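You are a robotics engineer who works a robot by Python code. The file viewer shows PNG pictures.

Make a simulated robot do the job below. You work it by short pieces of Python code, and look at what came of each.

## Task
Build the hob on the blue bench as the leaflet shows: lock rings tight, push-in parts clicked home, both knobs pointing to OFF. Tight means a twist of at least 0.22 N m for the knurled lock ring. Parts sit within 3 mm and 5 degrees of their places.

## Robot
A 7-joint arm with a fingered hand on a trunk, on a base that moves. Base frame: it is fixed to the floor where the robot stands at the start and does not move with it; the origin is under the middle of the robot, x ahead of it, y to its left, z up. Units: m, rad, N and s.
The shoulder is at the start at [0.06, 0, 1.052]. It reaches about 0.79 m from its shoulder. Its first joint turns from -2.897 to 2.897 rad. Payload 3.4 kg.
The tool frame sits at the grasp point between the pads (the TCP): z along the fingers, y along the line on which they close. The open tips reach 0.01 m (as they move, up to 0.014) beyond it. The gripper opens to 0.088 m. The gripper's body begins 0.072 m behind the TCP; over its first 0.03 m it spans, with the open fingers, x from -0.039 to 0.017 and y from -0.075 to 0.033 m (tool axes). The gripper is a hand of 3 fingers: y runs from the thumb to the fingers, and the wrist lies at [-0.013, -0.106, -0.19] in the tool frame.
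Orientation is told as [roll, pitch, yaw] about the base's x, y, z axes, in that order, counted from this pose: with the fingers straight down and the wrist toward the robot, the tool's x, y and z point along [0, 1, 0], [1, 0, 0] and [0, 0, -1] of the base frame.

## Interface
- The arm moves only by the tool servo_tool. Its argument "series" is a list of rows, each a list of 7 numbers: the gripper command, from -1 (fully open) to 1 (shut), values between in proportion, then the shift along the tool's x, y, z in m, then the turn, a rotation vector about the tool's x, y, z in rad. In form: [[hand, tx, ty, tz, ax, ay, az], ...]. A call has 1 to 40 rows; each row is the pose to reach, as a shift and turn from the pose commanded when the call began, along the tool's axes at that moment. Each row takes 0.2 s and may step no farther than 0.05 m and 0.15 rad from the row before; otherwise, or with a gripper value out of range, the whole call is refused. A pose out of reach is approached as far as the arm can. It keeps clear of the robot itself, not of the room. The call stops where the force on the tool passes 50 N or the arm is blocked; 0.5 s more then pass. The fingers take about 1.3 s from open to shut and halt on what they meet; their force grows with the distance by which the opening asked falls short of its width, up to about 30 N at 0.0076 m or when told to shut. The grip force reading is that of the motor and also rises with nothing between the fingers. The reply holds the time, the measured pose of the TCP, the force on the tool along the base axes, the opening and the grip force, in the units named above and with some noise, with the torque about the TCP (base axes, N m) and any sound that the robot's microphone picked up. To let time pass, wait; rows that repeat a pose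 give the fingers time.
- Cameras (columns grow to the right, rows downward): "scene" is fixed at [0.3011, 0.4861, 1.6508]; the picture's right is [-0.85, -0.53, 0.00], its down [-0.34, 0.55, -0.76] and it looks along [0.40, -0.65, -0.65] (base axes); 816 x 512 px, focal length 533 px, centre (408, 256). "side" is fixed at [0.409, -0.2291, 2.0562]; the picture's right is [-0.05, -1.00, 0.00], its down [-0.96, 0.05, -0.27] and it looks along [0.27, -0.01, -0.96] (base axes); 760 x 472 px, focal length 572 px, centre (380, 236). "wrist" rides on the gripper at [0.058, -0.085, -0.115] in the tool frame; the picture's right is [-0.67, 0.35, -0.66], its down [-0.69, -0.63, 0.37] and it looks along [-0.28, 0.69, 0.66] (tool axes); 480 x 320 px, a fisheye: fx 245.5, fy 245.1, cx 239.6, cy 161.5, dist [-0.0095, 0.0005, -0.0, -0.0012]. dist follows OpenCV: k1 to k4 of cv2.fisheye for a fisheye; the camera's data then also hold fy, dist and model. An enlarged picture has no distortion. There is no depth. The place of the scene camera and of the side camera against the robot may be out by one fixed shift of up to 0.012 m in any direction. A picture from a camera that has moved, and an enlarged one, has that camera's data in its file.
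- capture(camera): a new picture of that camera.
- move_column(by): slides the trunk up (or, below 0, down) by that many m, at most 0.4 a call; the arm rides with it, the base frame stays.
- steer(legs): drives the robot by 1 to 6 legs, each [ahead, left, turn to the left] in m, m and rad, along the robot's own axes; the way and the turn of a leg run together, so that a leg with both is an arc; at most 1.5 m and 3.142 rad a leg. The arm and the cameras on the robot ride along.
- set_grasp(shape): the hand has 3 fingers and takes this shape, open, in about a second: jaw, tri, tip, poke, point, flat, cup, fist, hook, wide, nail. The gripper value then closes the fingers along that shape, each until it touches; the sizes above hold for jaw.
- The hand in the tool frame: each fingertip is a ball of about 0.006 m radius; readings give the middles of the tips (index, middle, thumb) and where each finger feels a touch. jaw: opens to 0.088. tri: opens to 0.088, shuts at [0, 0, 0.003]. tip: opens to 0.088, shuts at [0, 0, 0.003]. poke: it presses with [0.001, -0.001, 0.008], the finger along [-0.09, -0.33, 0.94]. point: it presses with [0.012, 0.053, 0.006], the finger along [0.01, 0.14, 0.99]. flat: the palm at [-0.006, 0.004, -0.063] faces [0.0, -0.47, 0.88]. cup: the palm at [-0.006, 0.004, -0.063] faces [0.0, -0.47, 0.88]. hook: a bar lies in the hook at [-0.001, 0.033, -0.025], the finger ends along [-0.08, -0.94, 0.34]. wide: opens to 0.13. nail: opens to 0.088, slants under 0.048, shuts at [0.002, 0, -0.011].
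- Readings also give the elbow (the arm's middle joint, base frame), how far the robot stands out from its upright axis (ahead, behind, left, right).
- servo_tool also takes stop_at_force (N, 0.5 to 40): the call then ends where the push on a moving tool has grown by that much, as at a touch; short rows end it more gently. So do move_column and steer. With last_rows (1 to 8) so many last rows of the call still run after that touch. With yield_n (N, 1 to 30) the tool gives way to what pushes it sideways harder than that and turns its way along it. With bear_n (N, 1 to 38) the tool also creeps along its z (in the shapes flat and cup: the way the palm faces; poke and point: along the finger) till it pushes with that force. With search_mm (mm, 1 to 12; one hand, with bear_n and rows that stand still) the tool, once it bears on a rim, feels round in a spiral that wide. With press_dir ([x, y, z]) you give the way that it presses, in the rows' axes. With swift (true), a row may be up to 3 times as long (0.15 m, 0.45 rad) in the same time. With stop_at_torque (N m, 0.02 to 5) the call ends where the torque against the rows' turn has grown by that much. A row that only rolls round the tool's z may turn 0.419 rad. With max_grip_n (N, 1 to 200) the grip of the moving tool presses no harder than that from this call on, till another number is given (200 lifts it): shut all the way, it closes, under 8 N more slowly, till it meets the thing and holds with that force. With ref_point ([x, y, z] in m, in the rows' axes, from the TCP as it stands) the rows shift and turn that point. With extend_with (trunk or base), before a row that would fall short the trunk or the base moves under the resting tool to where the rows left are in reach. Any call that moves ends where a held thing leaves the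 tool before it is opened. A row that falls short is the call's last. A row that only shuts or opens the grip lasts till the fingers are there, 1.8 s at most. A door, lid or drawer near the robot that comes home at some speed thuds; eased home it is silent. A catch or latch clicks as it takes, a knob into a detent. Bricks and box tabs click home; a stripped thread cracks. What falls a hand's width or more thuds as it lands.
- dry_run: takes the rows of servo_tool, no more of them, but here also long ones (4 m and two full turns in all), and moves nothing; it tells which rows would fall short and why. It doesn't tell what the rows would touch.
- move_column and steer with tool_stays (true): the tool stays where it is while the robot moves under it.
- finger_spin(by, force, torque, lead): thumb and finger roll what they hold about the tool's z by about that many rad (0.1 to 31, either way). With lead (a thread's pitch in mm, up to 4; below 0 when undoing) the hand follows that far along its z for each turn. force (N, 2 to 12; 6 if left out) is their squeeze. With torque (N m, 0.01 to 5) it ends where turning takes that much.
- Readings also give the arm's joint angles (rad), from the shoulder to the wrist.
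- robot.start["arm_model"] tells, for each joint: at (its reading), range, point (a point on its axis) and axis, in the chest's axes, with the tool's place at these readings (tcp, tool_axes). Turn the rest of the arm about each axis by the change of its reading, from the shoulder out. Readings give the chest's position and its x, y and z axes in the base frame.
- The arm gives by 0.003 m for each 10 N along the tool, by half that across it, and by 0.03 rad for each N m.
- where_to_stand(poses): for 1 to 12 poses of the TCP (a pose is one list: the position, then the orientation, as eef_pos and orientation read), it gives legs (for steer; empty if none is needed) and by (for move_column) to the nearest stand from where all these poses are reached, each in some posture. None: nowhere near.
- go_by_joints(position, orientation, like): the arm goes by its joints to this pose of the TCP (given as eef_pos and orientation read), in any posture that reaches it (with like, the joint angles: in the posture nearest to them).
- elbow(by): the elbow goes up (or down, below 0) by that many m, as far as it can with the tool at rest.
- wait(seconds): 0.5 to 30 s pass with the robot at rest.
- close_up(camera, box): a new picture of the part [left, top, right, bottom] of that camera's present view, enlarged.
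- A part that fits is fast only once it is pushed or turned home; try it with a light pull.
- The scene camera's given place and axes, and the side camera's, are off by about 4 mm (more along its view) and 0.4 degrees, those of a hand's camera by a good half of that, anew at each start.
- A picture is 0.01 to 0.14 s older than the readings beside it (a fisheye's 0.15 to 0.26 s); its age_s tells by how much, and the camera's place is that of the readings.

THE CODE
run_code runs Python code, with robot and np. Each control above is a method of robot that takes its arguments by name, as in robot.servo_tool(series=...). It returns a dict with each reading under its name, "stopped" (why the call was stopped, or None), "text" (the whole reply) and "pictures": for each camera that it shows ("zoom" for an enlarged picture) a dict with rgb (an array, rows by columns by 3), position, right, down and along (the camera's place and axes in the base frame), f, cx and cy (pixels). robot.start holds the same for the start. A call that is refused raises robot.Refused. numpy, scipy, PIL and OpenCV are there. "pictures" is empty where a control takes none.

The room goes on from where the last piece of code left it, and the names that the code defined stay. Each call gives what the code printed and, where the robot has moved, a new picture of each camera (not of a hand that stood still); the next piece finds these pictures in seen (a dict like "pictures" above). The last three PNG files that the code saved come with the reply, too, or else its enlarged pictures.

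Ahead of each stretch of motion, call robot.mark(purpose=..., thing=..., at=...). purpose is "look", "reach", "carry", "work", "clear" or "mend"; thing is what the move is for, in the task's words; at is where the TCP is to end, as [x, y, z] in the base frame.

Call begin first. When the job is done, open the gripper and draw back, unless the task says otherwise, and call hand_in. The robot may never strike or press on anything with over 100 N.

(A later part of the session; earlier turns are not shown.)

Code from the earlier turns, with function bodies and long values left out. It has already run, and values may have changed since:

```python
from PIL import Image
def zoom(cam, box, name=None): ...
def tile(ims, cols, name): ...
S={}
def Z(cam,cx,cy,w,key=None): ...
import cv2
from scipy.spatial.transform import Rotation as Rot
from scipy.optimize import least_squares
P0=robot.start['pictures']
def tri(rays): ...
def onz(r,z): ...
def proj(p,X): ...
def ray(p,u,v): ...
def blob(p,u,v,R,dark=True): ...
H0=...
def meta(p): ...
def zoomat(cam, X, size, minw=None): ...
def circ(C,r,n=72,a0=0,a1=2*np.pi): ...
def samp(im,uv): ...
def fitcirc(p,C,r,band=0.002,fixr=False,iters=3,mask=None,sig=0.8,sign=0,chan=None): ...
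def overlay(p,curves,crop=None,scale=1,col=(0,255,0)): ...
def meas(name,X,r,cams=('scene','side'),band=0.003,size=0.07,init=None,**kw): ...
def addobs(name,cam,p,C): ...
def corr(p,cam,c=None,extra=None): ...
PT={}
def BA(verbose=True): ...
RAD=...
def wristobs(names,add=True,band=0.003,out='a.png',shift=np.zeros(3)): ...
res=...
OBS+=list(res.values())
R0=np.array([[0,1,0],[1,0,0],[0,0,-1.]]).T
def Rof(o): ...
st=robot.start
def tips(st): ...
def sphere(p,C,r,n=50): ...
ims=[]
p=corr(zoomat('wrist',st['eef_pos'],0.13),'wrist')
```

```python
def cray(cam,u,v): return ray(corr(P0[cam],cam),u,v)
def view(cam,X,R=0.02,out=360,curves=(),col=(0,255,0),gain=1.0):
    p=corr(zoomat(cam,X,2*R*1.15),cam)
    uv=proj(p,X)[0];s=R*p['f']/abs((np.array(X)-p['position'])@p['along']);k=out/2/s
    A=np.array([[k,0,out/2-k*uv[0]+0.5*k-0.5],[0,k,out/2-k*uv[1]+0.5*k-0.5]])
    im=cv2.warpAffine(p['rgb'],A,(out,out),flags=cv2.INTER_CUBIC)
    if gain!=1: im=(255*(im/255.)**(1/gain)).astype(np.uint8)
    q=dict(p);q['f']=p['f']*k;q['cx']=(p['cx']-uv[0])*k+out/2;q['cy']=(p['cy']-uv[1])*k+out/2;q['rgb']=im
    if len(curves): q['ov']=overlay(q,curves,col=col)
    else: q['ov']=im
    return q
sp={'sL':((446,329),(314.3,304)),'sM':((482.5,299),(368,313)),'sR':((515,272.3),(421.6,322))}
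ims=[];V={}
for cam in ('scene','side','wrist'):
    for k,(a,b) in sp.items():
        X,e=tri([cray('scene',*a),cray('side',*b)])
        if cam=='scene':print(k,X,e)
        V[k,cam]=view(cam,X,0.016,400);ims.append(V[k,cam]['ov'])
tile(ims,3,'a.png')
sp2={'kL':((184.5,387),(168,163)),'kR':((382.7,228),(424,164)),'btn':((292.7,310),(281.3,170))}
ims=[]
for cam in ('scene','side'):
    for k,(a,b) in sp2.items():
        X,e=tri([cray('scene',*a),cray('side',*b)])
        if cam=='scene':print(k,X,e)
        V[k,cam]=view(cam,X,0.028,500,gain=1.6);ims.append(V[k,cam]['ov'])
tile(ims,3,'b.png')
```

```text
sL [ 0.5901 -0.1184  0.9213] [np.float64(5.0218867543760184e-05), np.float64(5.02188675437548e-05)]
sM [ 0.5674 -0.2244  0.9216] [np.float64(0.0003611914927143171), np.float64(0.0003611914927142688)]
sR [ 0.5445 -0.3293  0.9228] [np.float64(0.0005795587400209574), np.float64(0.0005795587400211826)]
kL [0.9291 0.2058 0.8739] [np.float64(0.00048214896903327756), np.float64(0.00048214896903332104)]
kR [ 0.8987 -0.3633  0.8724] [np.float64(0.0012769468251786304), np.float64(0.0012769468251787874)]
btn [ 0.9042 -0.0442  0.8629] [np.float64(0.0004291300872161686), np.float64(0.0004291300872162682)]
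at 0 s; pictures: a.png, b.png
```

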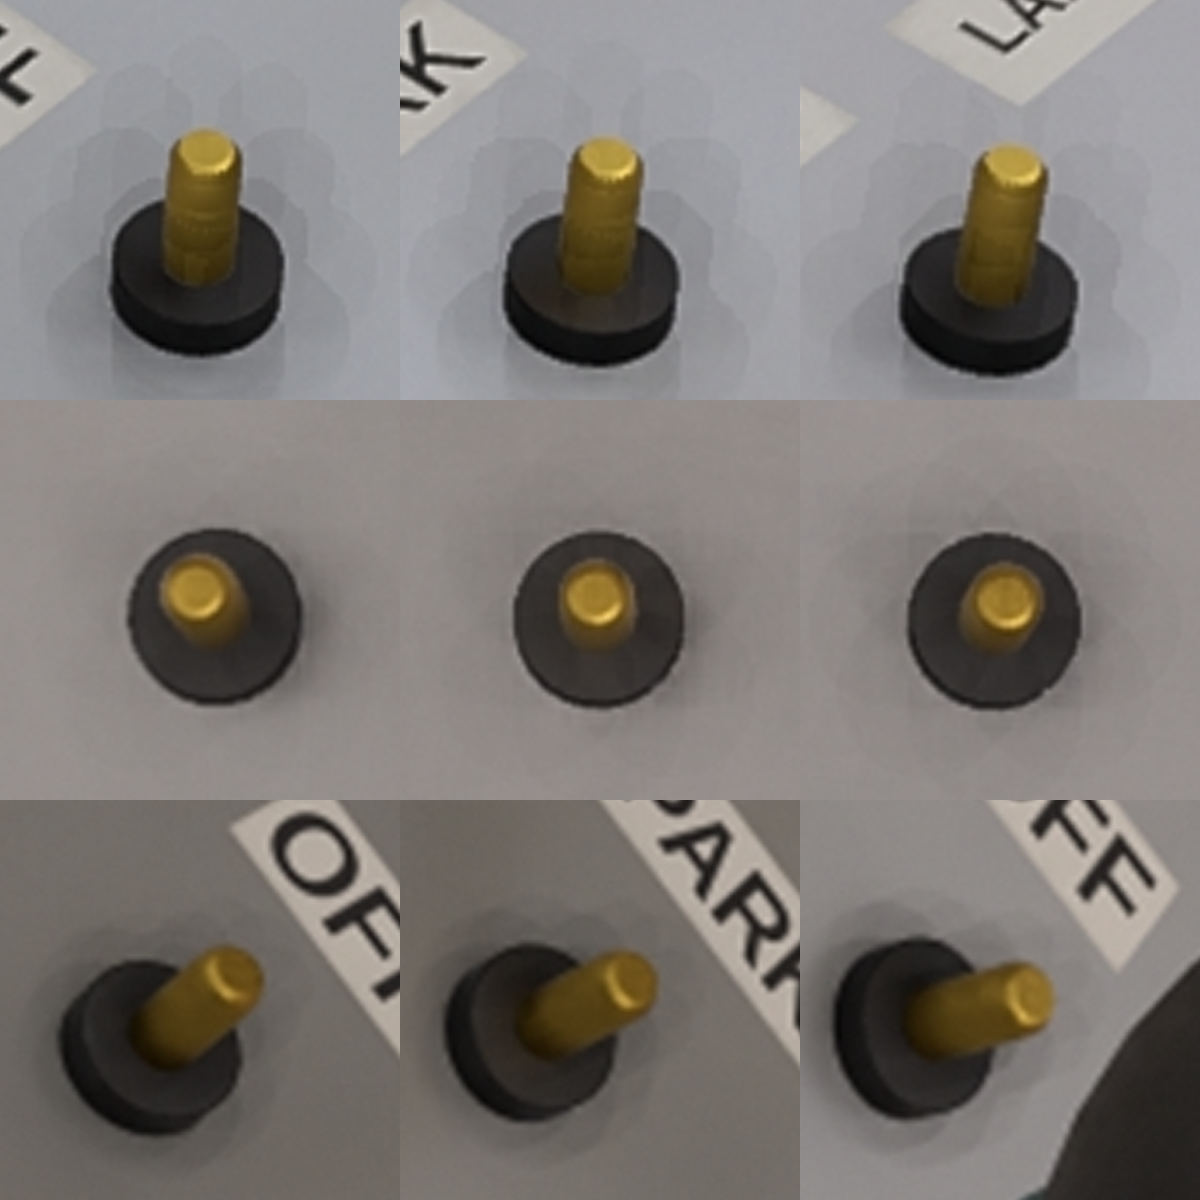

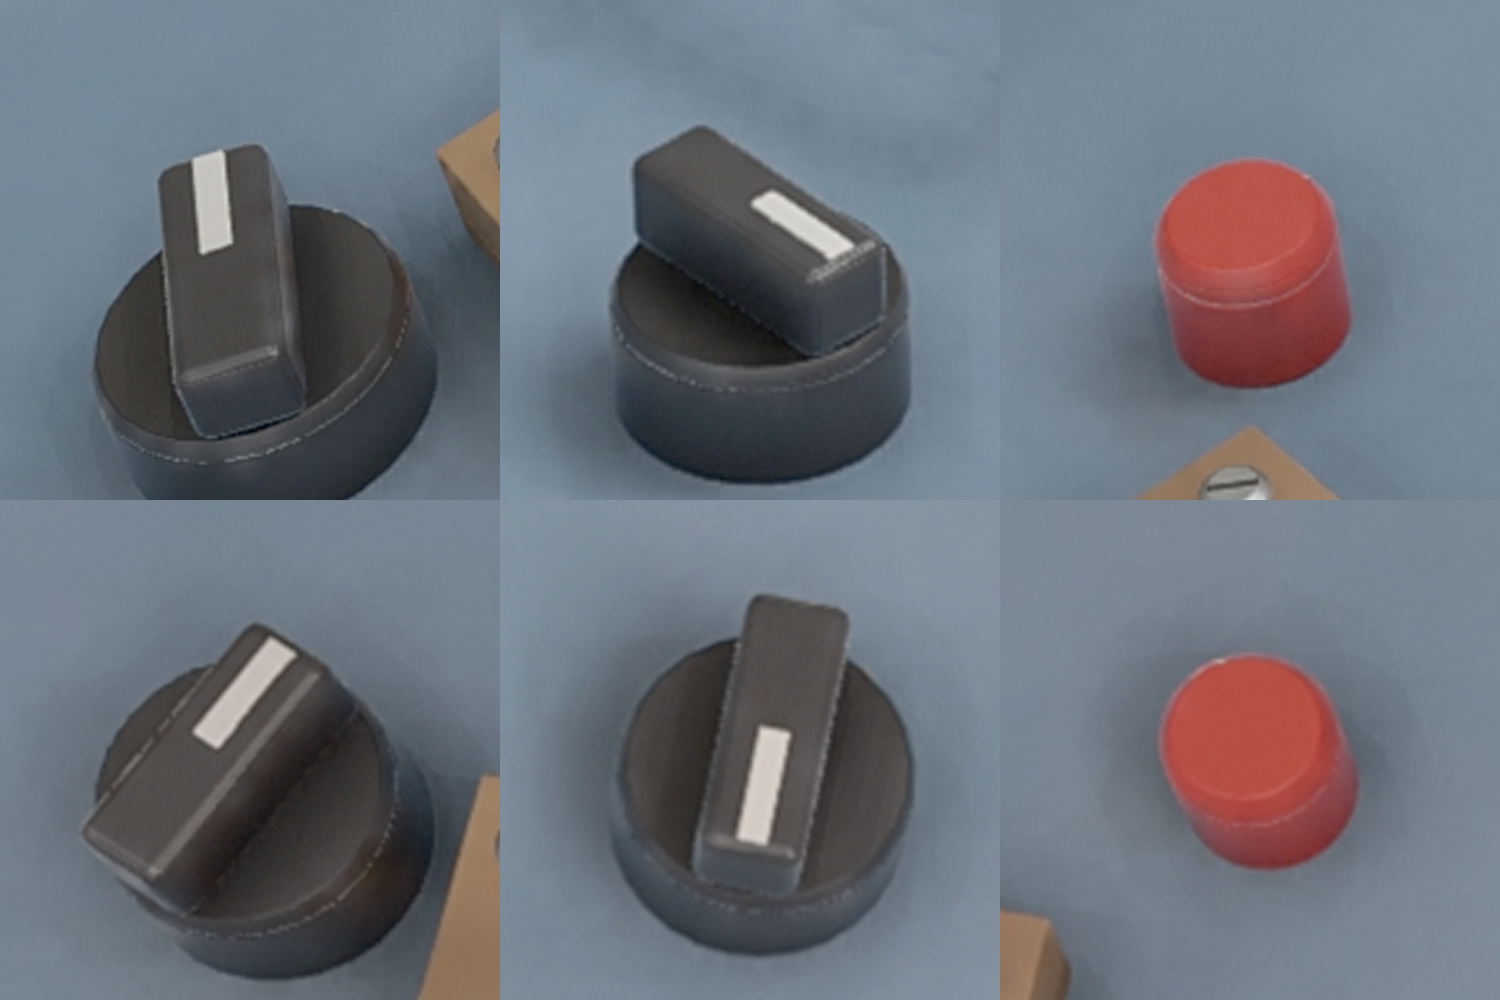

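```python
def T2(a,ua,b,ub):
    X,e=tri([ray(a,*ua),ray(b,*ub)]);return X,round(e[0]*1e3,2)
for k,ua,ub in (('sL',(207,152),(195,193)),('sM',(207,160),(197,197)),('sR',(211,165),(206,199))):
    X,e=T2(V[k,'scene'],ua,V[k,'side'],ub);PT[k]=X;print(k,'top',X,e)
for k,ua,ub in (('sL',(198,262),(213,215)),('sM',(193,272),(199,218)),('sR',(189,283),(195,220))):
    print(k,'collar',T2(V[k,'scene'],ua,V[k,'side'],ub))
# knob stripes
a,e=T2(V['kL','scene'],(208,154),V['kL','side'],(283,146));b,e2=T2(V['kL','scene'],(216,249),V['kL','side'],(206,240));print('kL stripe',a,e,b,e2,np.degrees(np.arctan2(*(a-b)[1::-1])))
a,e=T2(V['kR','scene'],(343,254),V['kR','side'],(252,343));b,e2=T2(V['kR','scene'],(262,198),V['kR','side'],(275,228));print('kR stripe',a,e,b,e2,np.degrees(np.arctan2(*(a-b)[1::-1])))
print('btn top',T2(V['btn','scene'],(244,215),V['btn','side'],(243,227)))
d=PT['nR']-PT['nL'];HY=np.arctan2(d[0],-d[1]);print('hob yaw',np.degrees(HY),np.linalg.norm(d))
Rh=Rot.from_euler('z',HY).as_matrix()
for k in list(H0)+['nL','nR','sL','sM','sR']: print(k,Rh.T@(PT[k]-PT['nL'])*1e3)
pins={'e1':((274.5,437),(166.7,250)),'e2':((299.3,417),(189.8,253.7)),'p1':((323.3,400),(213,258)),'p2':((346.3,383),(236,261.7))}
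ims=[]
for cam in ('scene','side'):
    for k,(a,b) in pins.items():
        X,e=tri([cray('scene',*a),cray('side',*b)])
        if cam=='scene':print(k,X,e)
        V[k,cam]=view(cam,X,0.024,400);ims.append(V[k,cam]['ov'])
tile(ims,4,'a.png')
```

```text
sL top [ 0.5898 -0.1185  0.9269] 0.06
sM top [ 0.567  -0.2241  0.9264] 0.1
sR top [ 0.5442 -0.3294  0.9265] 0.04
sL collar (array([ 0.59  , -0.1186,  0.9138]), np.float64(0.03))
sM collar (array([ 0.567 , -0.2241,  0.9138]), np.float64(0.02))
sR collar (array([ 0.5442, -0.3295,  0.9138]), np.float64(0.11))
kL stripe [0.9396 0.2011 0.8785] 0.14 [0.9288 0.2092 0.8782] 0.13 -36.7752783394699
kR stripe [ 0.8852 -0.3622  0.878 ] 0.01 [ 0.8986 -0.3657  0.8782] 0.12 165.207509973968
btn top (array([ 0.9045, -0.0444,  0.8683]), np.float64(0.21))
hob yaw -12.291361317248795 0.2157320325373946
gBL [ 72.1054   0.0382 -23.8635]
gBR [  72.0885 -215.7108  -23.8845]
eL [-32.7458  33.0176 -23.8703]
pL [-32.7704 -32.9238 -23.8619]
gFL [-71.7591   0.0583 -23.887 ]
eR [ -32.8319 -182.7313  -23.8969]
pR [ -32.842  -248.654   -23.9085]
gFR [ -71.7891 -215.7246  -23.8935]
nL [0. 0. 0.]
nR [   0.     -215.732    -0.0139]
sL [-126.9496    0.1714   -6.8214]
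sM [-126.7392 -107.867    -7.3831]
sR [-126.6864 -215.5992   -7.1998]
e1 [0.7271 0.1962 0.8789] [np.float64(9.263159017106599e-05), np.float64(9.263159017128137e-05)]
e2 [0.7171 0.1471 0.8793] [np.float64(0.00042258608982882973), np.float64(0.0004225860898289953)]
p1 [0.706  0.0987 0.8764] [np.float64(0.00038472485543072975), np.float64(0.0003847248554308153)]
p2 [0.695  0.0497 0.8764] [np.float64(0.00035220527845495275), np.float64(0.0003522052784548119)]
at 0 s; pictures: a.png
```

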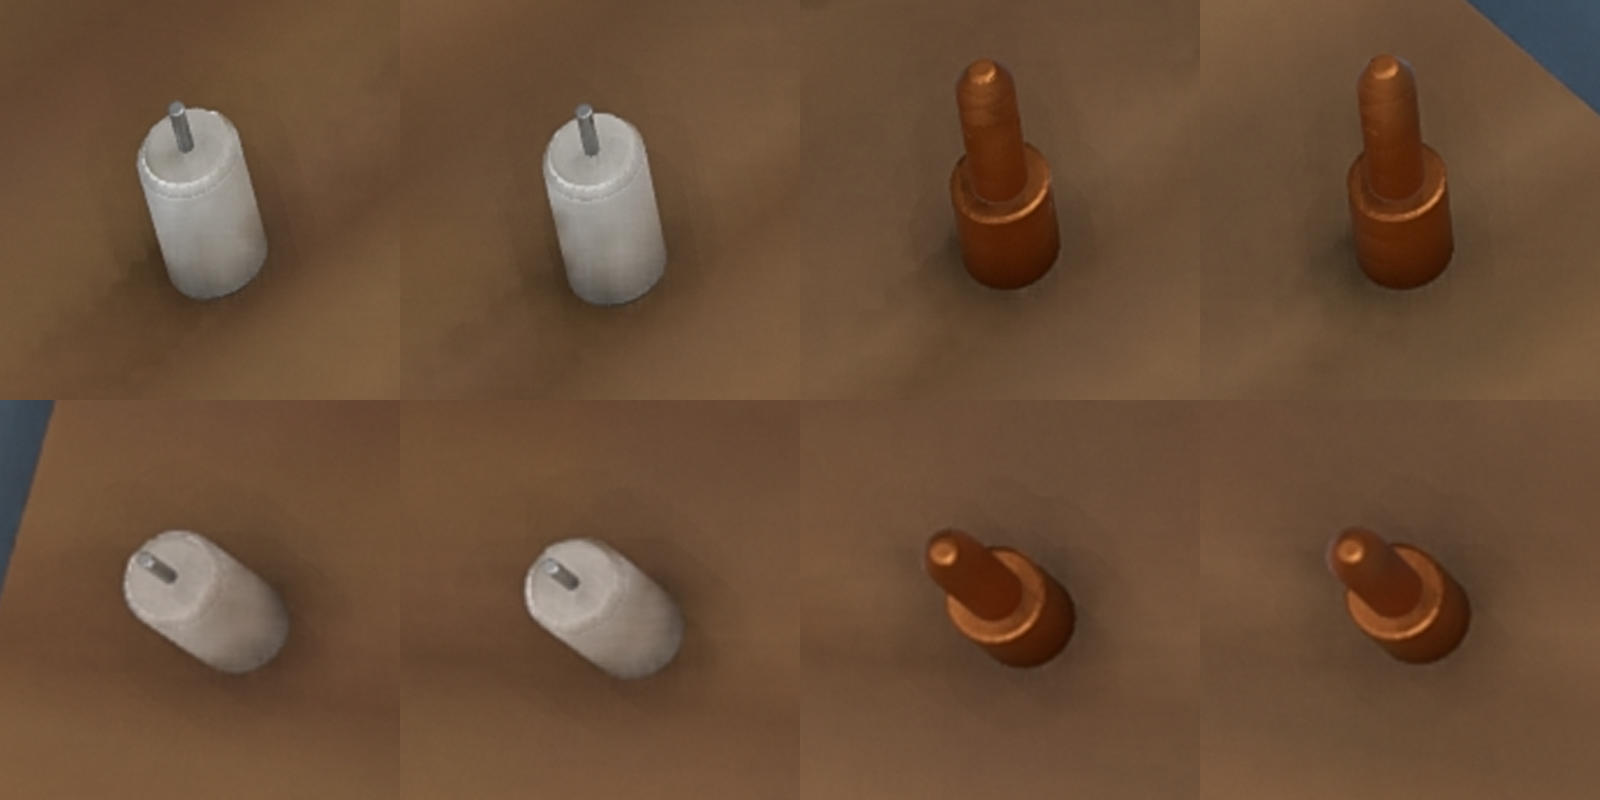

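```python
for k,ua,ub in (('e1',(176,108),(145,159)),('e2',(184,110),(151,167)),('p1',(182,71),(143,151)),('p2',(184,66),(150,152))):
    X,e=T2(V[k,'scene'],ua,V[k,'side'],ub);PT[k]=X;print(k,'tip',X,e)
print('e1 body top',T2(V['e1','scene'],(187,149),V['e1','side'],(172,178)))
print('p1 collar top',T2(V['p1','scene'],(201,181),V['p1','side'],(197,194)))
print('p1 foot',T2(V['p1','scene'],(211,248),V['p1','side'],(226,220)))
g1s,g1d,g2s,g2d=[corr(S[k],c) for k,c in (('sc_g1','scene'),('sd_g1','side'),('sc_g2','scene'),('sd_g2','side'))]
G1={'BL':((136,243),(193,565-512)),'BR':((394,76),(572,584-512)),'FR':((700,209),(574,937-512)),'FL':((451,392),(183,914-512)),
'topB':((267,81),(398,532-512)),'topR':((544,66),(594,719-512)),'topF':((580,218),(395,890-512)),'topL':((287,236),(200,697-512)),
'inB':((342,121),(397,622-512)),'inR':((483,112),(497,717-512)),'inF':((499,188),(395,803-512)),'inL':((356,197),(296,706-512)),'legL':((291,363),(182,762-512)),'legR':((543,188),(560,783-512))}
G2={'BL':((962-816,252),(989-816,551-512)),'BR':((1174-816,111),(1381-816,584-512)),'FR':((1482-816,231),(1392-816,957-512)),'FL':((1278-816,385),(987-816,920-512)),
'topB':((1077-816,106),(1218-816,532-512)),'topR':((1334-816,97),(1425-816,737-512)),'topF':((1393-816,230),(1225-816,912-512)),'topL':((1124-816,241),(1018-816,701-512)),'legB':((1067-816,225),(1163-816,590-512)),'legF':((1376-816,351),(1167-816,956-512))}
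GP={}
for nm,G,a,b in (('G1',G1,g1s,g1d),('G2',G2,g2s,g2d)):
    for k,(ua,ub) in G.items():
        X,e=T2(a,ua,b,ub);GP[nm,k]=X;print(nm,k,X,e)
    c=np.mean([GP[nm,k] for k in('BL','BR','FR','FL')],0)
    d=GP[nm,'BL']+GP[nm,'BR']-GP[nm,'FL']-GP[nm,'FR'];d2=GP[nm,'BL']-GP[nm,'BR']+GP[nm,'FL']-GP[nm,'FR']
    print('centre',c,np.degrees(np.arctan2(d[1],d[0])),np.degrees(np.arctan2(-d2[0],d2[1])),np.linalg.norm(d)/2,np.linalg.norm(d2)/2)
tile([Z('side',328,128,64)['rgb'],Z('side',284,119,64)['rgb'],Z('side',205,103,64)['rgb'],Z('scene',293,257,70)['rgb']],2,'a.png')
```

```text
e1 tip [0.7272 0.1959 0.8982] 0.02
e2 tip [0.7165 0.147  0.8981] 0.09
p1 tip [0.7059 0.0984 0.9018] 0.02
p2 tip [0.695  0.0496 0.9019] 0.19
e1 body top (array([0.7272, 0.1959, 0.8894]), np.float64(0.09))
p1 collar top (array([0.706 , 0.0982, 0.8797]), np.float64(0.02))
p1 foot (array([0.7059, 0.0983, 0.8663]), np.float64(0.04))
G1 BL [ 1.0365 -0.4392  0.8716] 0.3
G1 BR [ 1.0208 -0.5823  0.8728] 0.01
G1 FR [ 0.8778 -0.5671  0.8715] 0.12
G1 FL [ 0.8933 -0.4239  0.8712] 0.6
G1 topB [ 1.0283 -0.5108  0.9049] 0.11
G1 topR [ 0.9497 -0.5751  0.904 ] 0.14
G1 topF [ 0.8857 -0.4956  0.9044] 0.19
G1 topL [ 0.9649 -0.4318  0.9045] 0.23
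G1 inB [ 0.9934 -0.5076  0.9013] 0.15
G1 inR [ 0.9538 -0.5404  0.901 ] 0.11
G1 inF [ 0.9209 -0.4993  0.9023] 0.15
G1 inL [ 0.9602 -0.467   0.9028] 0.43
G1 legL [ 0.9647 -0.4316  0.851 ] 0.3
G1 legR [ 0.9488 -0.5744  0.8517] 0.2
centre [ 0.9571 -0.5031  0.8718] -6.080019268549729 -6.225571182380413 0.14389269371797736 0.1440289119624864
G2 BL [ 0.8891 -0.6956  0.8706] 0.13
G2 BR [ 0.8687 -0.8384  0.8714] 0.0
G2 FR [ 0.7259 -0.8181  0.8709] 0.11
G2 FL [ 0.7464 -0.6748  0.8708] 0.33
G2 topB [ 0.8788 -0.7664  0.904 ] 0.02
G2 topR [ 0.7972 -0.8276  0.9038] 0.15
G2 topF [ 0.7363 -0.7463  0.9036] 0.03
G2 topL [ 0.8176 -0.6851  0.9037] 0.2
G2 legB [ 0.8785 -0.7665  0.8508] 0.23
G2 legF [ 0.7357 -0.7457  0.8513] 0.09
centre [ 0.8075 -0.7567  0.8709] -8.190569033096551 -8.14058275751714 0.14419183426142443 0.14447249763223619
at 0 s; pictures: a.png
```

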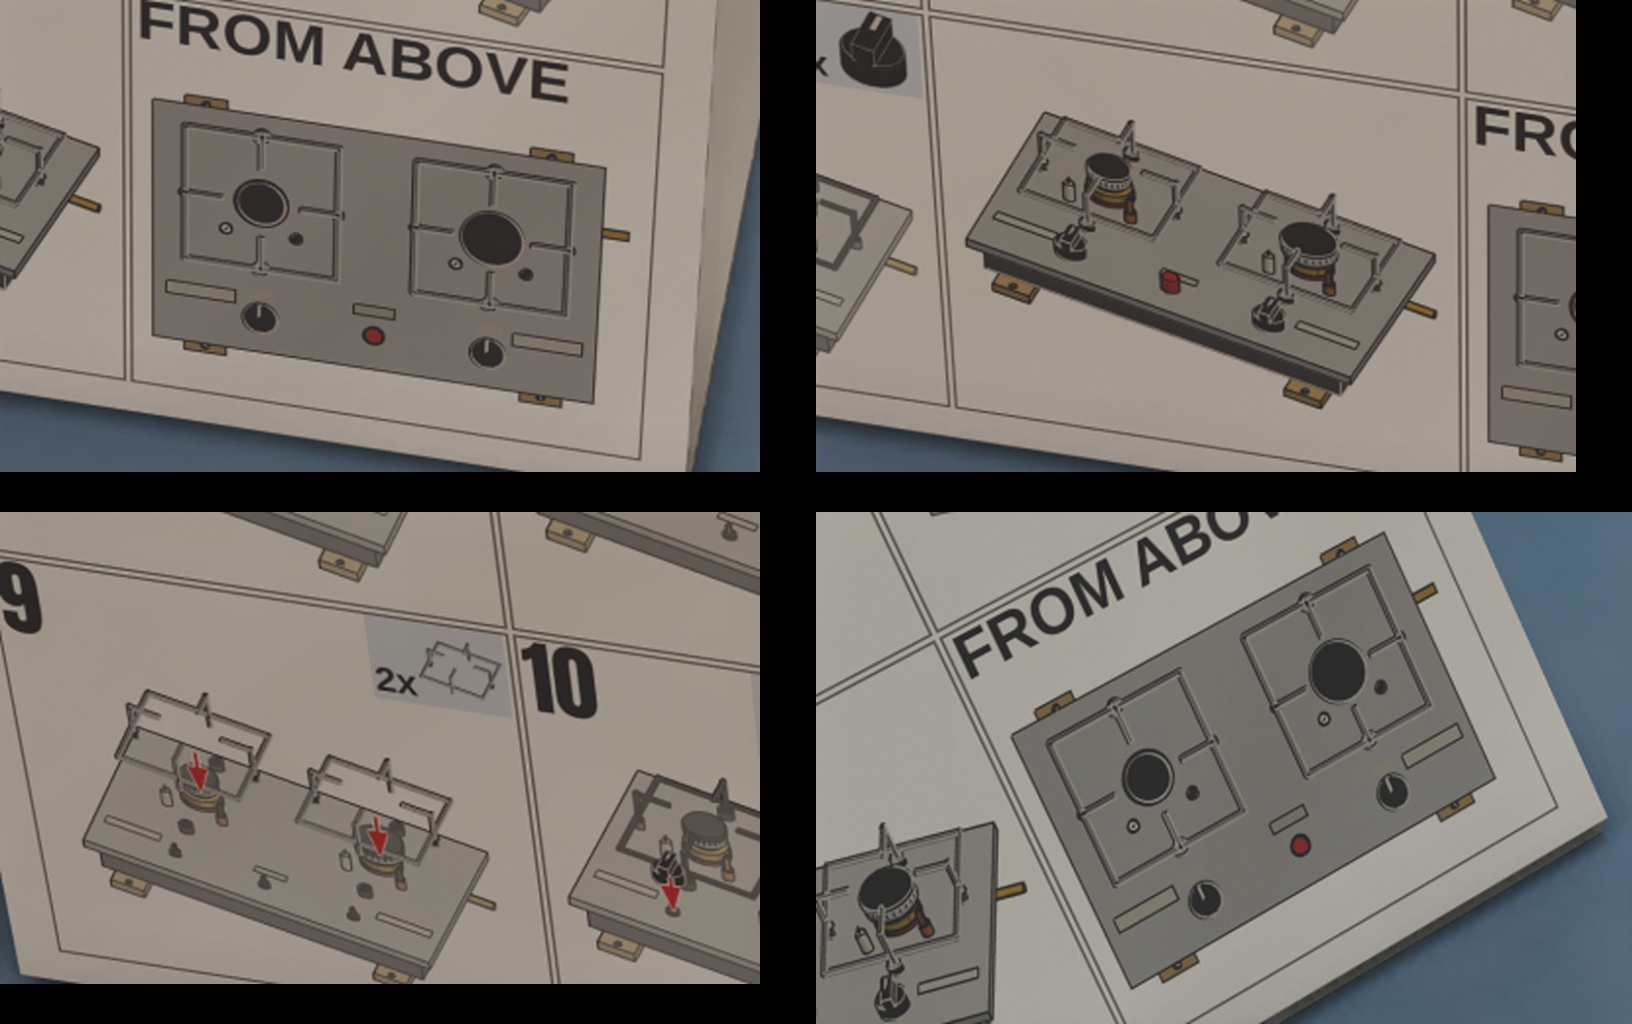

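```python
for nm,uv in (('FL',(86,307)),('FR',(652,403)),('BR',(664,106)),('BL',(160,52))):
    X=onz(cray('side',*uv),0.85);print(nm,X,Rh.T@X)
for nm,uv in (('FRfoot',(562,410)),):
    X=onz(cray('scene',*uv),0.0);print(nm,X,Rh.T@X)
wf=corr(P0['wrist'],'wrist')
for nm,uv in (('FLfoot',(47,153)),('other',(38,135))):
    X=onz(ray(wf,*uv),0.0);print(nm,X,Rh.T@X)
a=robot.close_up(camera='scene',box=[480,200,816,512])['pictures']['zoom']['rgb']
b=robot.close_up(camera='side',box=[200,340,420,472])['pictures']['zoom']['rgb']
c=robot.close_up(camera='wrist',box=[0,130,190,320])['pictures']['zoom']['rgb']
tile([a,b,c],2,'a.png')
for k in ['w1','w2','r1','r2','nL','nR','g1','g4','capS','capL']: print(k,Rh.T@PT[k])
```

```text
FL [0.6186 0.3703 0.85  ] [0.5256 0.4936 0.85  ]
FR [ 0.3669 -0.7908  0.85  ] [ 0.5268 -0.6946  0.85  ]
BR [ 1.0288 -0.9378  0.85  ] [ 1.2049 -0.6973  0.85  ]
BL [1.2285 0.2483 0.85  ] [1.1475 0.5041 0.85  ]
FRfoot [ 0.4146 -0.7575  0.    ] [ 0.5664 -0.6519  0.    ]
FLfoot [0.6567 0.3248 0.    ] [0.5725 0.4572 0.    ]
other [0.6841 0.4419 0.    ] [0.5744 0.5774 0.    ]
w1 [ 0.7644 -0.5954  0.8545]
w2 [ 1.0982 -0.5859  0.8545]
r1 [ 0.6161 -0.4766  0.8606]
r2 [ 1.0743 -0.1111  0.8606]
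nL [0.7285 0.0096 0.9337]
nR [ 0.7285 -0.2062  0.9337]
g1 [0.6139 0.3463 0.8773]
g4 [0.6138 0.1964 0.8773]
capS [0.8237 0.3233 0.8779]
capL [0.8213 0.2516 0.8779]
at 0 s; pictures: a.png
```

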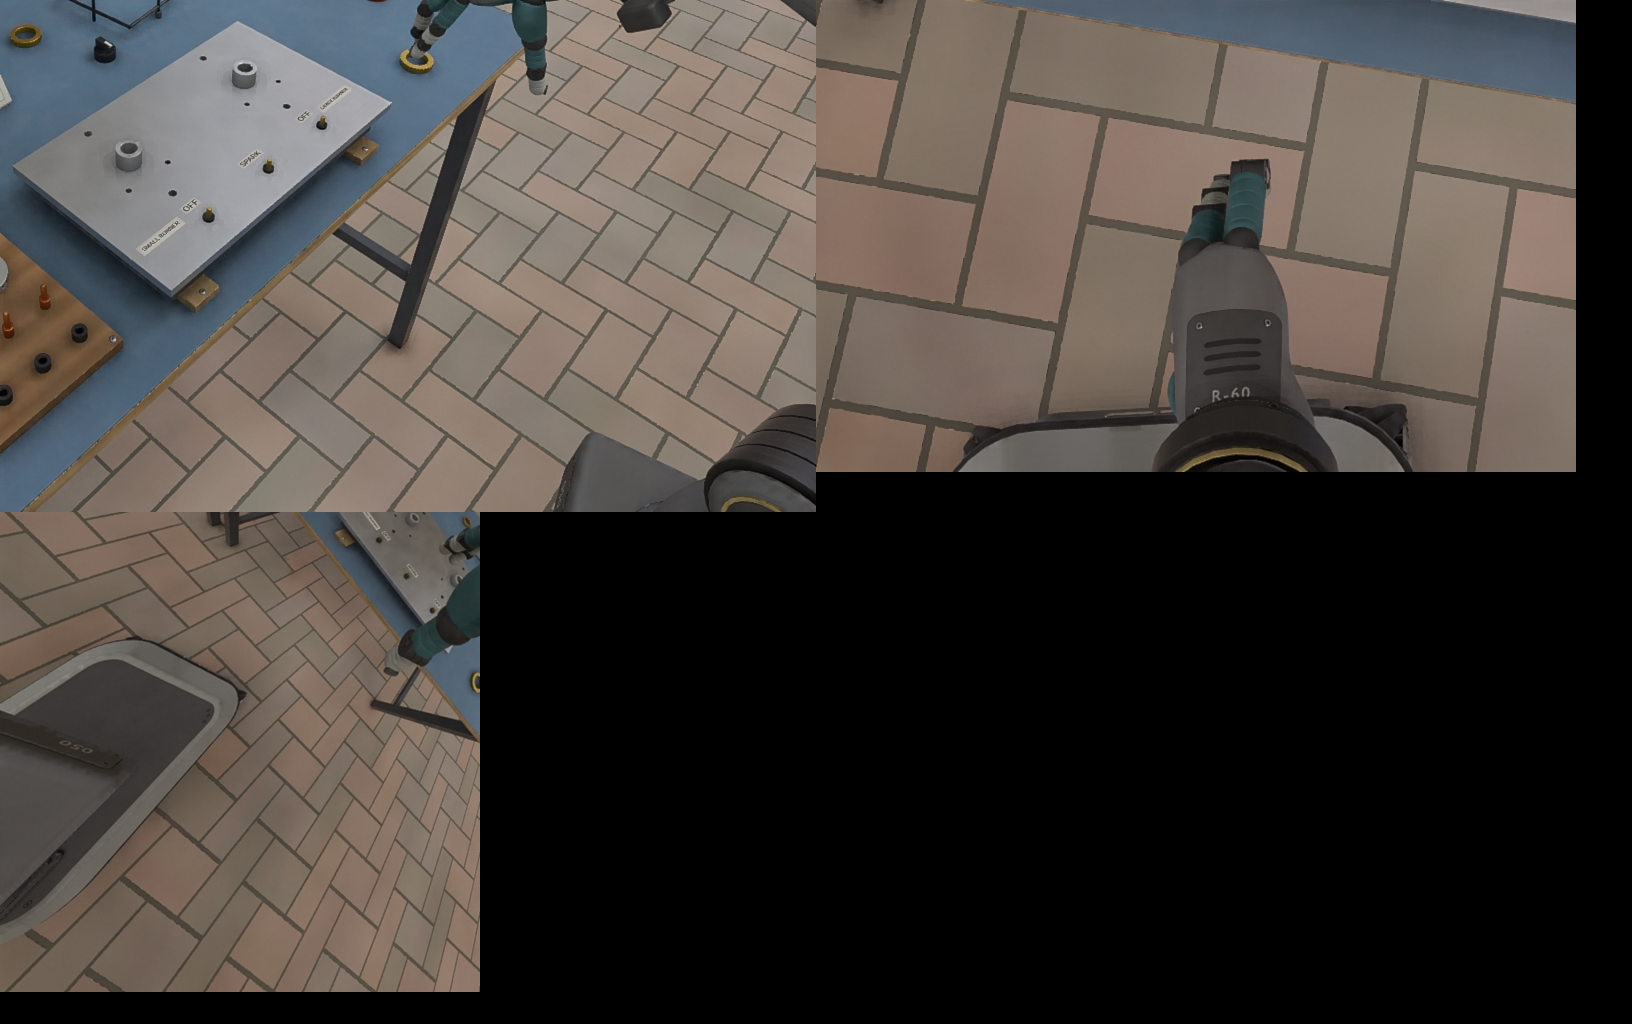

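```python
def q(poses):
    try:
        r=robot.where_to_stand(poses=poses);print(r['text'])
    except Exception as e: print('ERR',e)
def pose(X,yaw,pitch=0,roll=0): return [float(a) for a in X]+[roll,pitch,float(yaw)]
for nm in ('w1','w2','r2'):
    for yaw in (HY,HY+0.8,HY+1.57):
        print(nm,round(yaw,2),end=': ');q([pose(PT[nm]+[0,0,0.005],yaw)])
q([pose(PT['w1'],HY-0.4),pose(PT['nL'],HY+0.3),pose(PT['nR'],HY),pose(PT['r1'],HY-0.4)])
q([pose(PT['w2'],HY-0.2),pose(PT['nR'],HY)])
a=robot.close_up(camera='scene',box=[640,400,816,512])['pictures']['zoom']
Image.fromarray(a['rgb']).save('a.png')
for z in (0.8,0.85,0.9,0.95): print(z,onz(cray('scene',678,464),z),onz(cray('scene',660,500),z))
```

```text
w1 -0.21: legs: [[0.225, -0.375, 0.0]]
by: 0.0
w1 0.59: legs: [[0.225, -0.45, 0.0]]
by: -0.1
w1 1.36: legs: [[0.375, -0.45, 0.0]]
by: -0.1
w2 -0.21: legs: [[0.45, -0.45, 0.0]]
by: -0.1
w2 0.59: legs: [[0.45, -1.125, 0.0]]
by: 0.0
w2 1.36: legs: [[0.525, -1.125, 0.0]]
by: 0.0
r2 -0.21: legs: [[0.45, -0.15, 0.0]]
by: -0.1
r2 0.59: legs: [[0.45, -0.3, 0.0]]
by: -0.1
r2 1.36: legs: [[0.525, -0.225, 0.0]]
by: -0.1
legs: [[0.225, -0.3, 0.0]]
by: 0.0
legs: [[0.375, -0.45, 0.0], [0.0, 0.0, -0.262]]
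by: -0.1
0.8 [ 0.1564 -0.1599  0.8   ] [ 0.1686 -0.0795  0.8   ]
0.85 [ 0.1649 -0.1222  0.85  ] [ 0.1764 -0.0466  0.85  ]
0.9 [ 0.1734 -0.0846  0.9   ] [ 0.1842 -0.0136  0.9   ]
0.95 [ 0.1819 -0.0469  0.95  ] [0.192  0.0193 0.95  ]
at 0 s; pictures: scene, wrist, side, a.png
```

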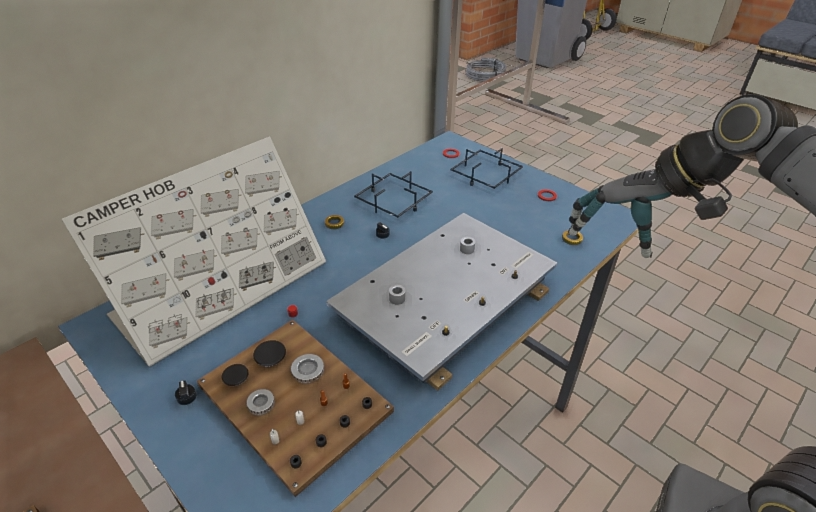

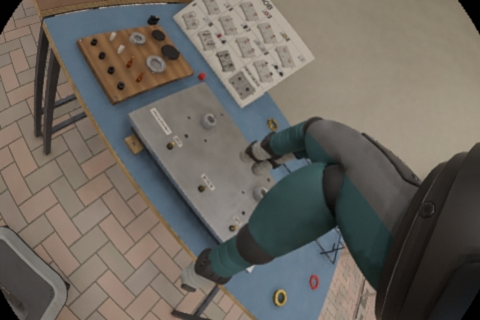

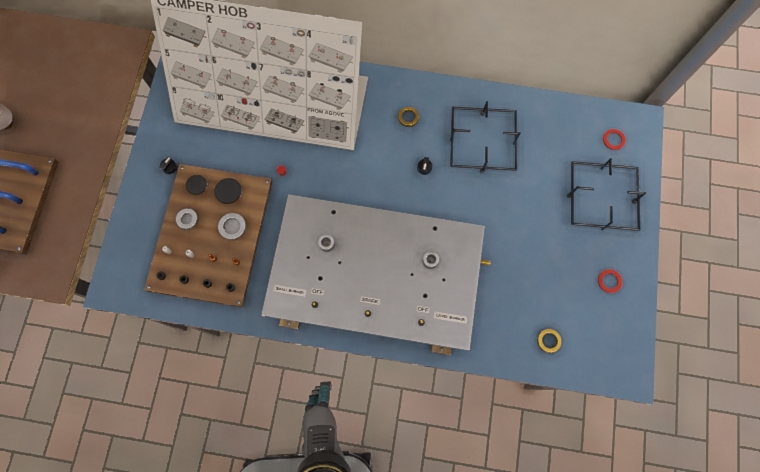

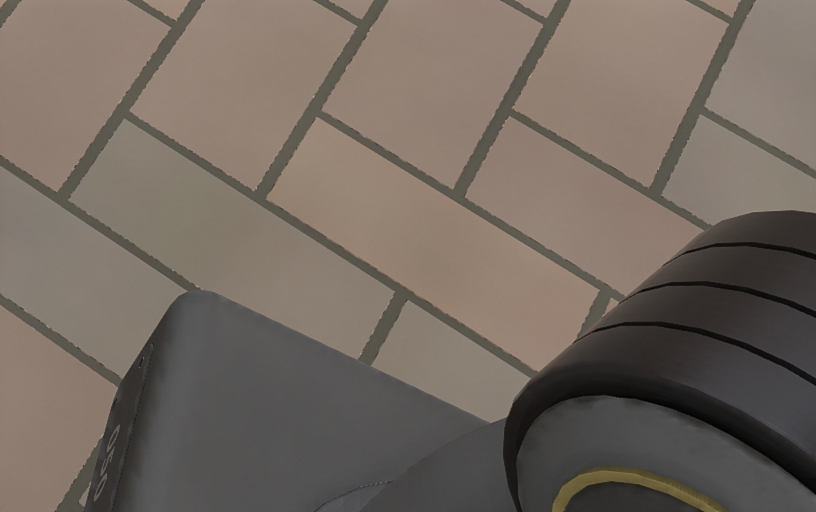

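```python
sa=corr(a,'scene')
c=corr(robot.close_up(camera='wrist',box=[0,200,110,310])['pictures']['zoom'],'wrist')
Image.fromarray((255*(c['rgb']/255.)**0.7).astype(np.uint8)).resize((960,960),Image.BICUBIC).save('a.png')
Image.fromarray((255*(sa['rgb']/255.)**0.6).astype(np.uint8)).resize((1632,1024),Image.BICUBIC).save('b.png')
```

```text
at 0 s; pictures: a.png, b.png
```

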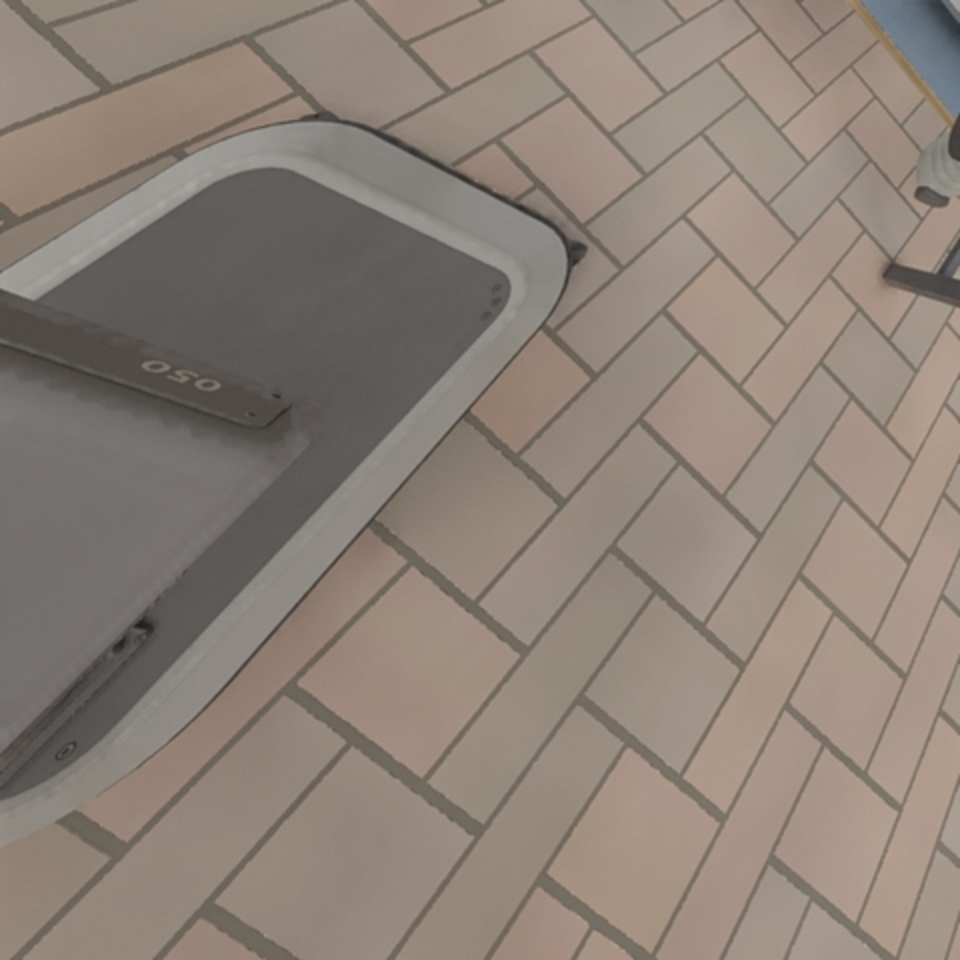

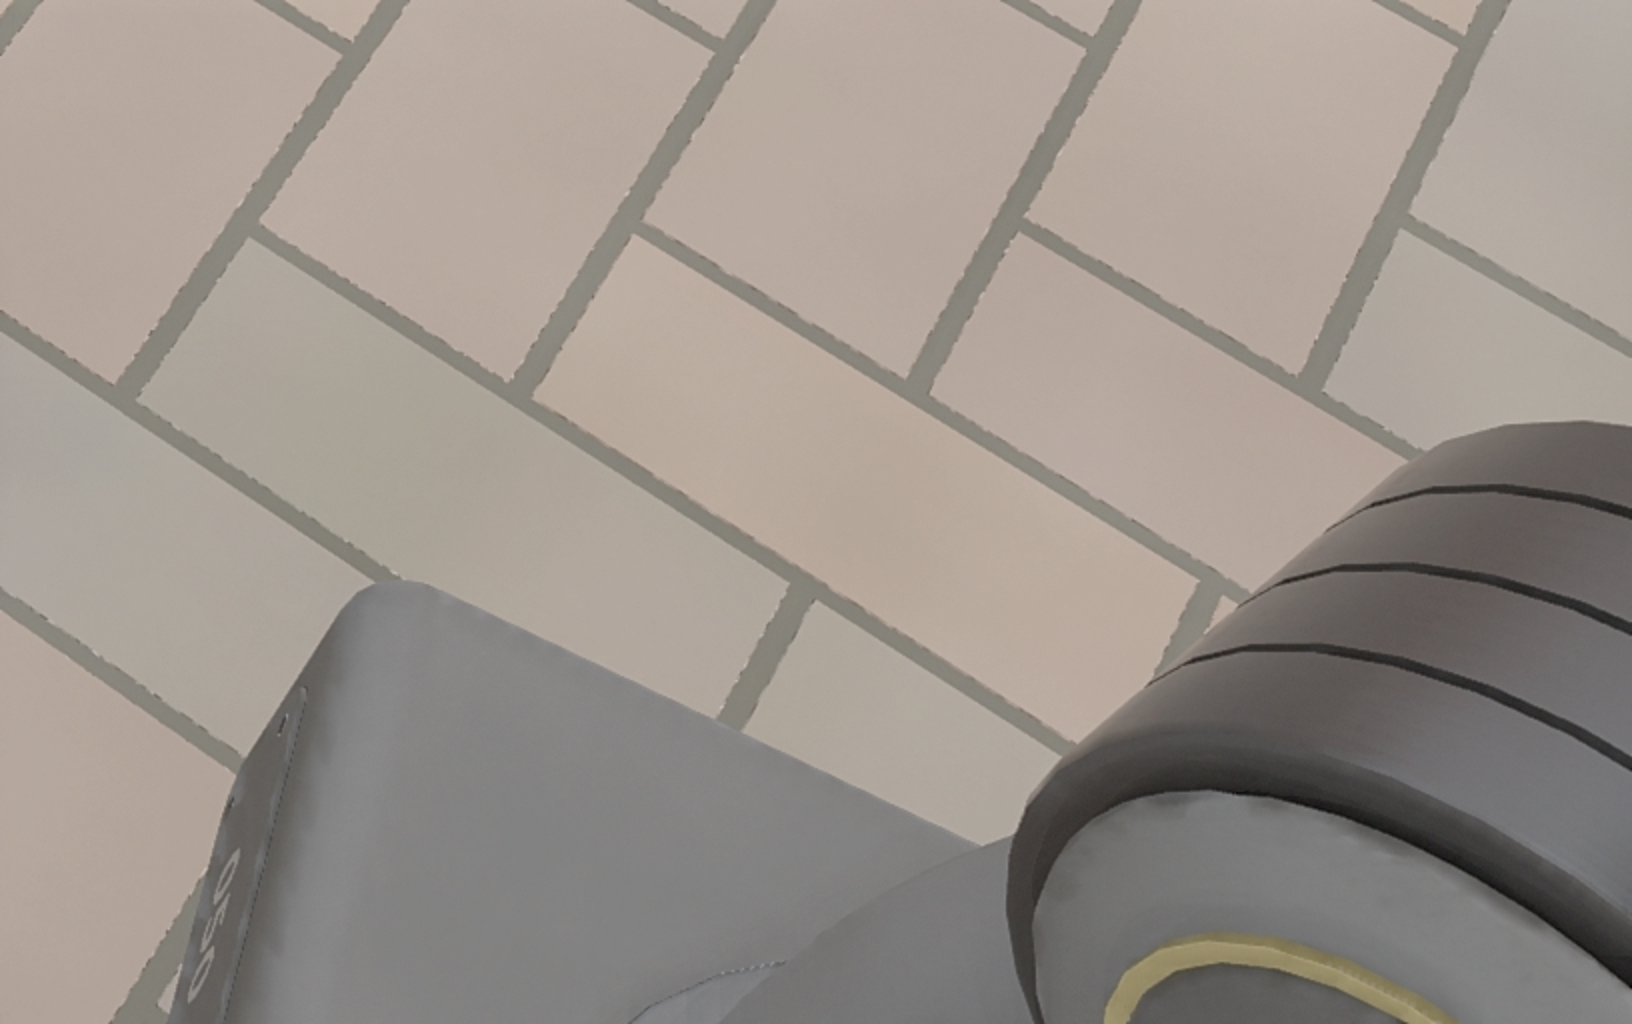

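```python
print('label',T2(sa,(215/2,925/2),c,(180/2,376/2)))
print('screw top',T2(sa,(283/2,724/2),c,(251/2,414/2)))
print('screw low',T2(sa,(232/2,803/2),c,(277/2,396/2)))
print('corner',T2(sa,(400/2,590/2),c,(308/2,440/2)))
ims=[view('scene',Rh@np.array([0.526,-0.55,0.83]),0.12,500)['rgb'],view('scene',Rh@np.array([0.526,0.1,0.83]),0.12,500)['rgb'],view('wrist',Rh@np.array([0.526,0.42,0.80]),0.12,500)['rgb']]
tile(ims,3,'a.png')
AM=robot.start['arm_model']
def FK(qv):
    R=np.eye(3);t=np.zeros(3);pts=[]
    for i in range(7):
        ax=np.array(AM['axis'][i]);pt=np.array(AM['point'][i]);Ri=Rot.from_rotvec(ax/np.linalg.norm(ax)*(qv[i]-AM['at'][i])).as_matrix()
        pts.append(R@pt+t);t=t+R@(pt-Ri@pt);R=R@Ri
    return R@np.array(AM['tcp'])+t,R@np.array(AM['tool_axes']).T,np.array(pts)
LO,HI=np.array(AM['range']).T
def IK(X,R,base,q0,zc=1.052,w=0.003):
    Rb=Rot.from_euler('z',base[2]).as_matrix();Xc=Rb.T@(np.array(X)-[base[0],base[1],zc]);Rc=Rb.T@R
    def f(qv):
        p,Rr,_=FK(qv);return np.r_[(p-Xc)*5,Rot.from_matrix(Rr@Rc.T).as_rotvec(),w*(qv-q0)]
    s=least_squares(f,np.clip(q0,LO+1e-3,HI-1e-3),bounds=(LO,HI));r=f(s.x)
    return s.x,np.linalg.norm(r[:3])/5,np.linalg.norm(r[3:6])
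print(FK(np.array(AM['at']))[0])
for d in (0.70,0.72,0.73,0.74,0.75,0.76):
    print(d,IK([d,0,0.856],Rof([0,0,0]),(0,0,0),np.array(AM['at'])))
```

```text
label (array([ 0.1753, -0.043 ,  0.8538]), np.float64(0.03))
screw top (array([ 0.1755, -0.0748,  0.868 ]), np.float64(0.17))
screw low (array([ 0.1755, -0.0754,  0.8401]), np.float64(0.18))
corner (array([ 0.1714, -0.0996,  0.8802]), np.float64(5.73))
[ 0.3732 -0.1561  0.146 ]
0.7 (array([-0.0867,  1.0425, -0.2114,  1.0087,  0.3537,  0.4699, -0.2244]), np.float64(4.2901027349903185e-06), np.float64(1.7376534565337994e-05))
0.72 (array([-0.0689,  1.1599, -0.2195,  0.7922,  0.325 ,  0.5649, -0.1713]), np.float64(7.056000463917909e-06), np.float64(2.7476062792344738e-05))
0.73 (array([-0.0543,  1.2394, -0.2236,  0.6441,  0.308 ,  0.6301, -0.1389]), np.float64(1.0774908308939864e-05), np.float64(4.405378157129076e-05))
0.74 (array([-0.0268,  1.3744, -0.2307,  0.391 ,  0.2851,  0.7415, -0.0904]), np.float64(3.453892751844767e-05), np.float64(0.00015589262538289033))
0.75 (array([-0.0126,  1.4578, -0.2573,  0.2421,  0.2982,  0.7832, -0.0665]), np.float64(0.004508638948395535), np.float64(0.021007382013841995))
0.76 (array([-0.0151,  1.4632, -0.2721,  0.2415,  0.3143,  0.7549, -0.0667]), np.float64(0.009962373454482122), np.float64(0.0455908858352212))
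at 0 s; pictures: a.png
```

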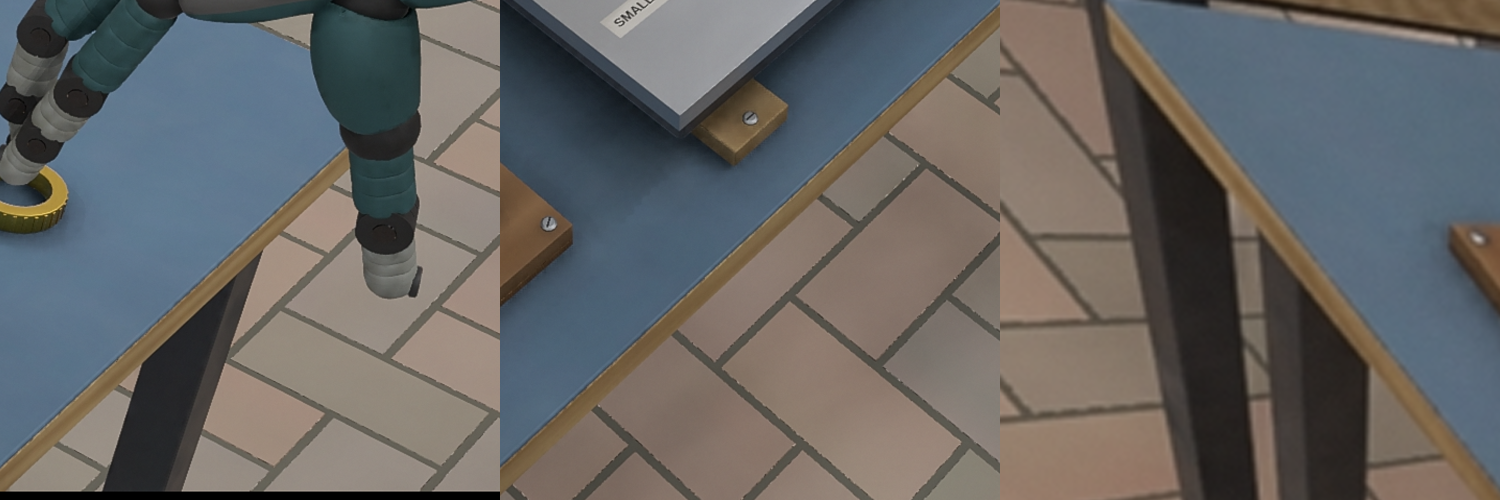

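```python
ims=[]
for k,rin,h in (('w1',0.0165,0.0045),('r1',0.016,0.011),('r2',0.016,0.011),('nL',0.0105,0.024)):
    for cam in ('side','scene'):
        p=view(cam,PT[k],0.032,500,gain=1.2)
        C,rr,e=fitcirc(p,PT[k],rin,band=0.0015,sig=1.5)
        print(k,cam,(C-PT[k])*1e3,rr*1e3,e)
        ims.append(overlay(p,[circ(C,rr,80),circ(PT[k]-[0,0,h],RAD[k],80)]))
tile(ims,4,'a.png')
```

```text
w1 side [-0.0018 -0.033   0.    ] 16.660543080240018 0.03495568642614133
w1 scene [-0.0621  0.111   0.    ] 16.68764156633339 0.07091228946704171
r1 side [-0.0216 -0.0088  0.    ] 16.41019403012509 0.02156209569322519
r1 scene [ 0.0182 -0.0689  0.    ] 16.353774884729464 0.061234264973458394
r2 side [-0.0233 -0.0431  0.    ] 16.40564730748265 0.043252648204190544
r2 scene [ 0.1189 -0.2396  0.    ] 16.266005685006213 0.14841188405168362
nL side [ 0.001  -0.0857  0.    ] 9.75514223117089 0.06605493519387141
nL scene [-0.2576  0.652   0.    ] 9.732143582526007 0.08700525578200866
at 0 s; pictures: a.png
```

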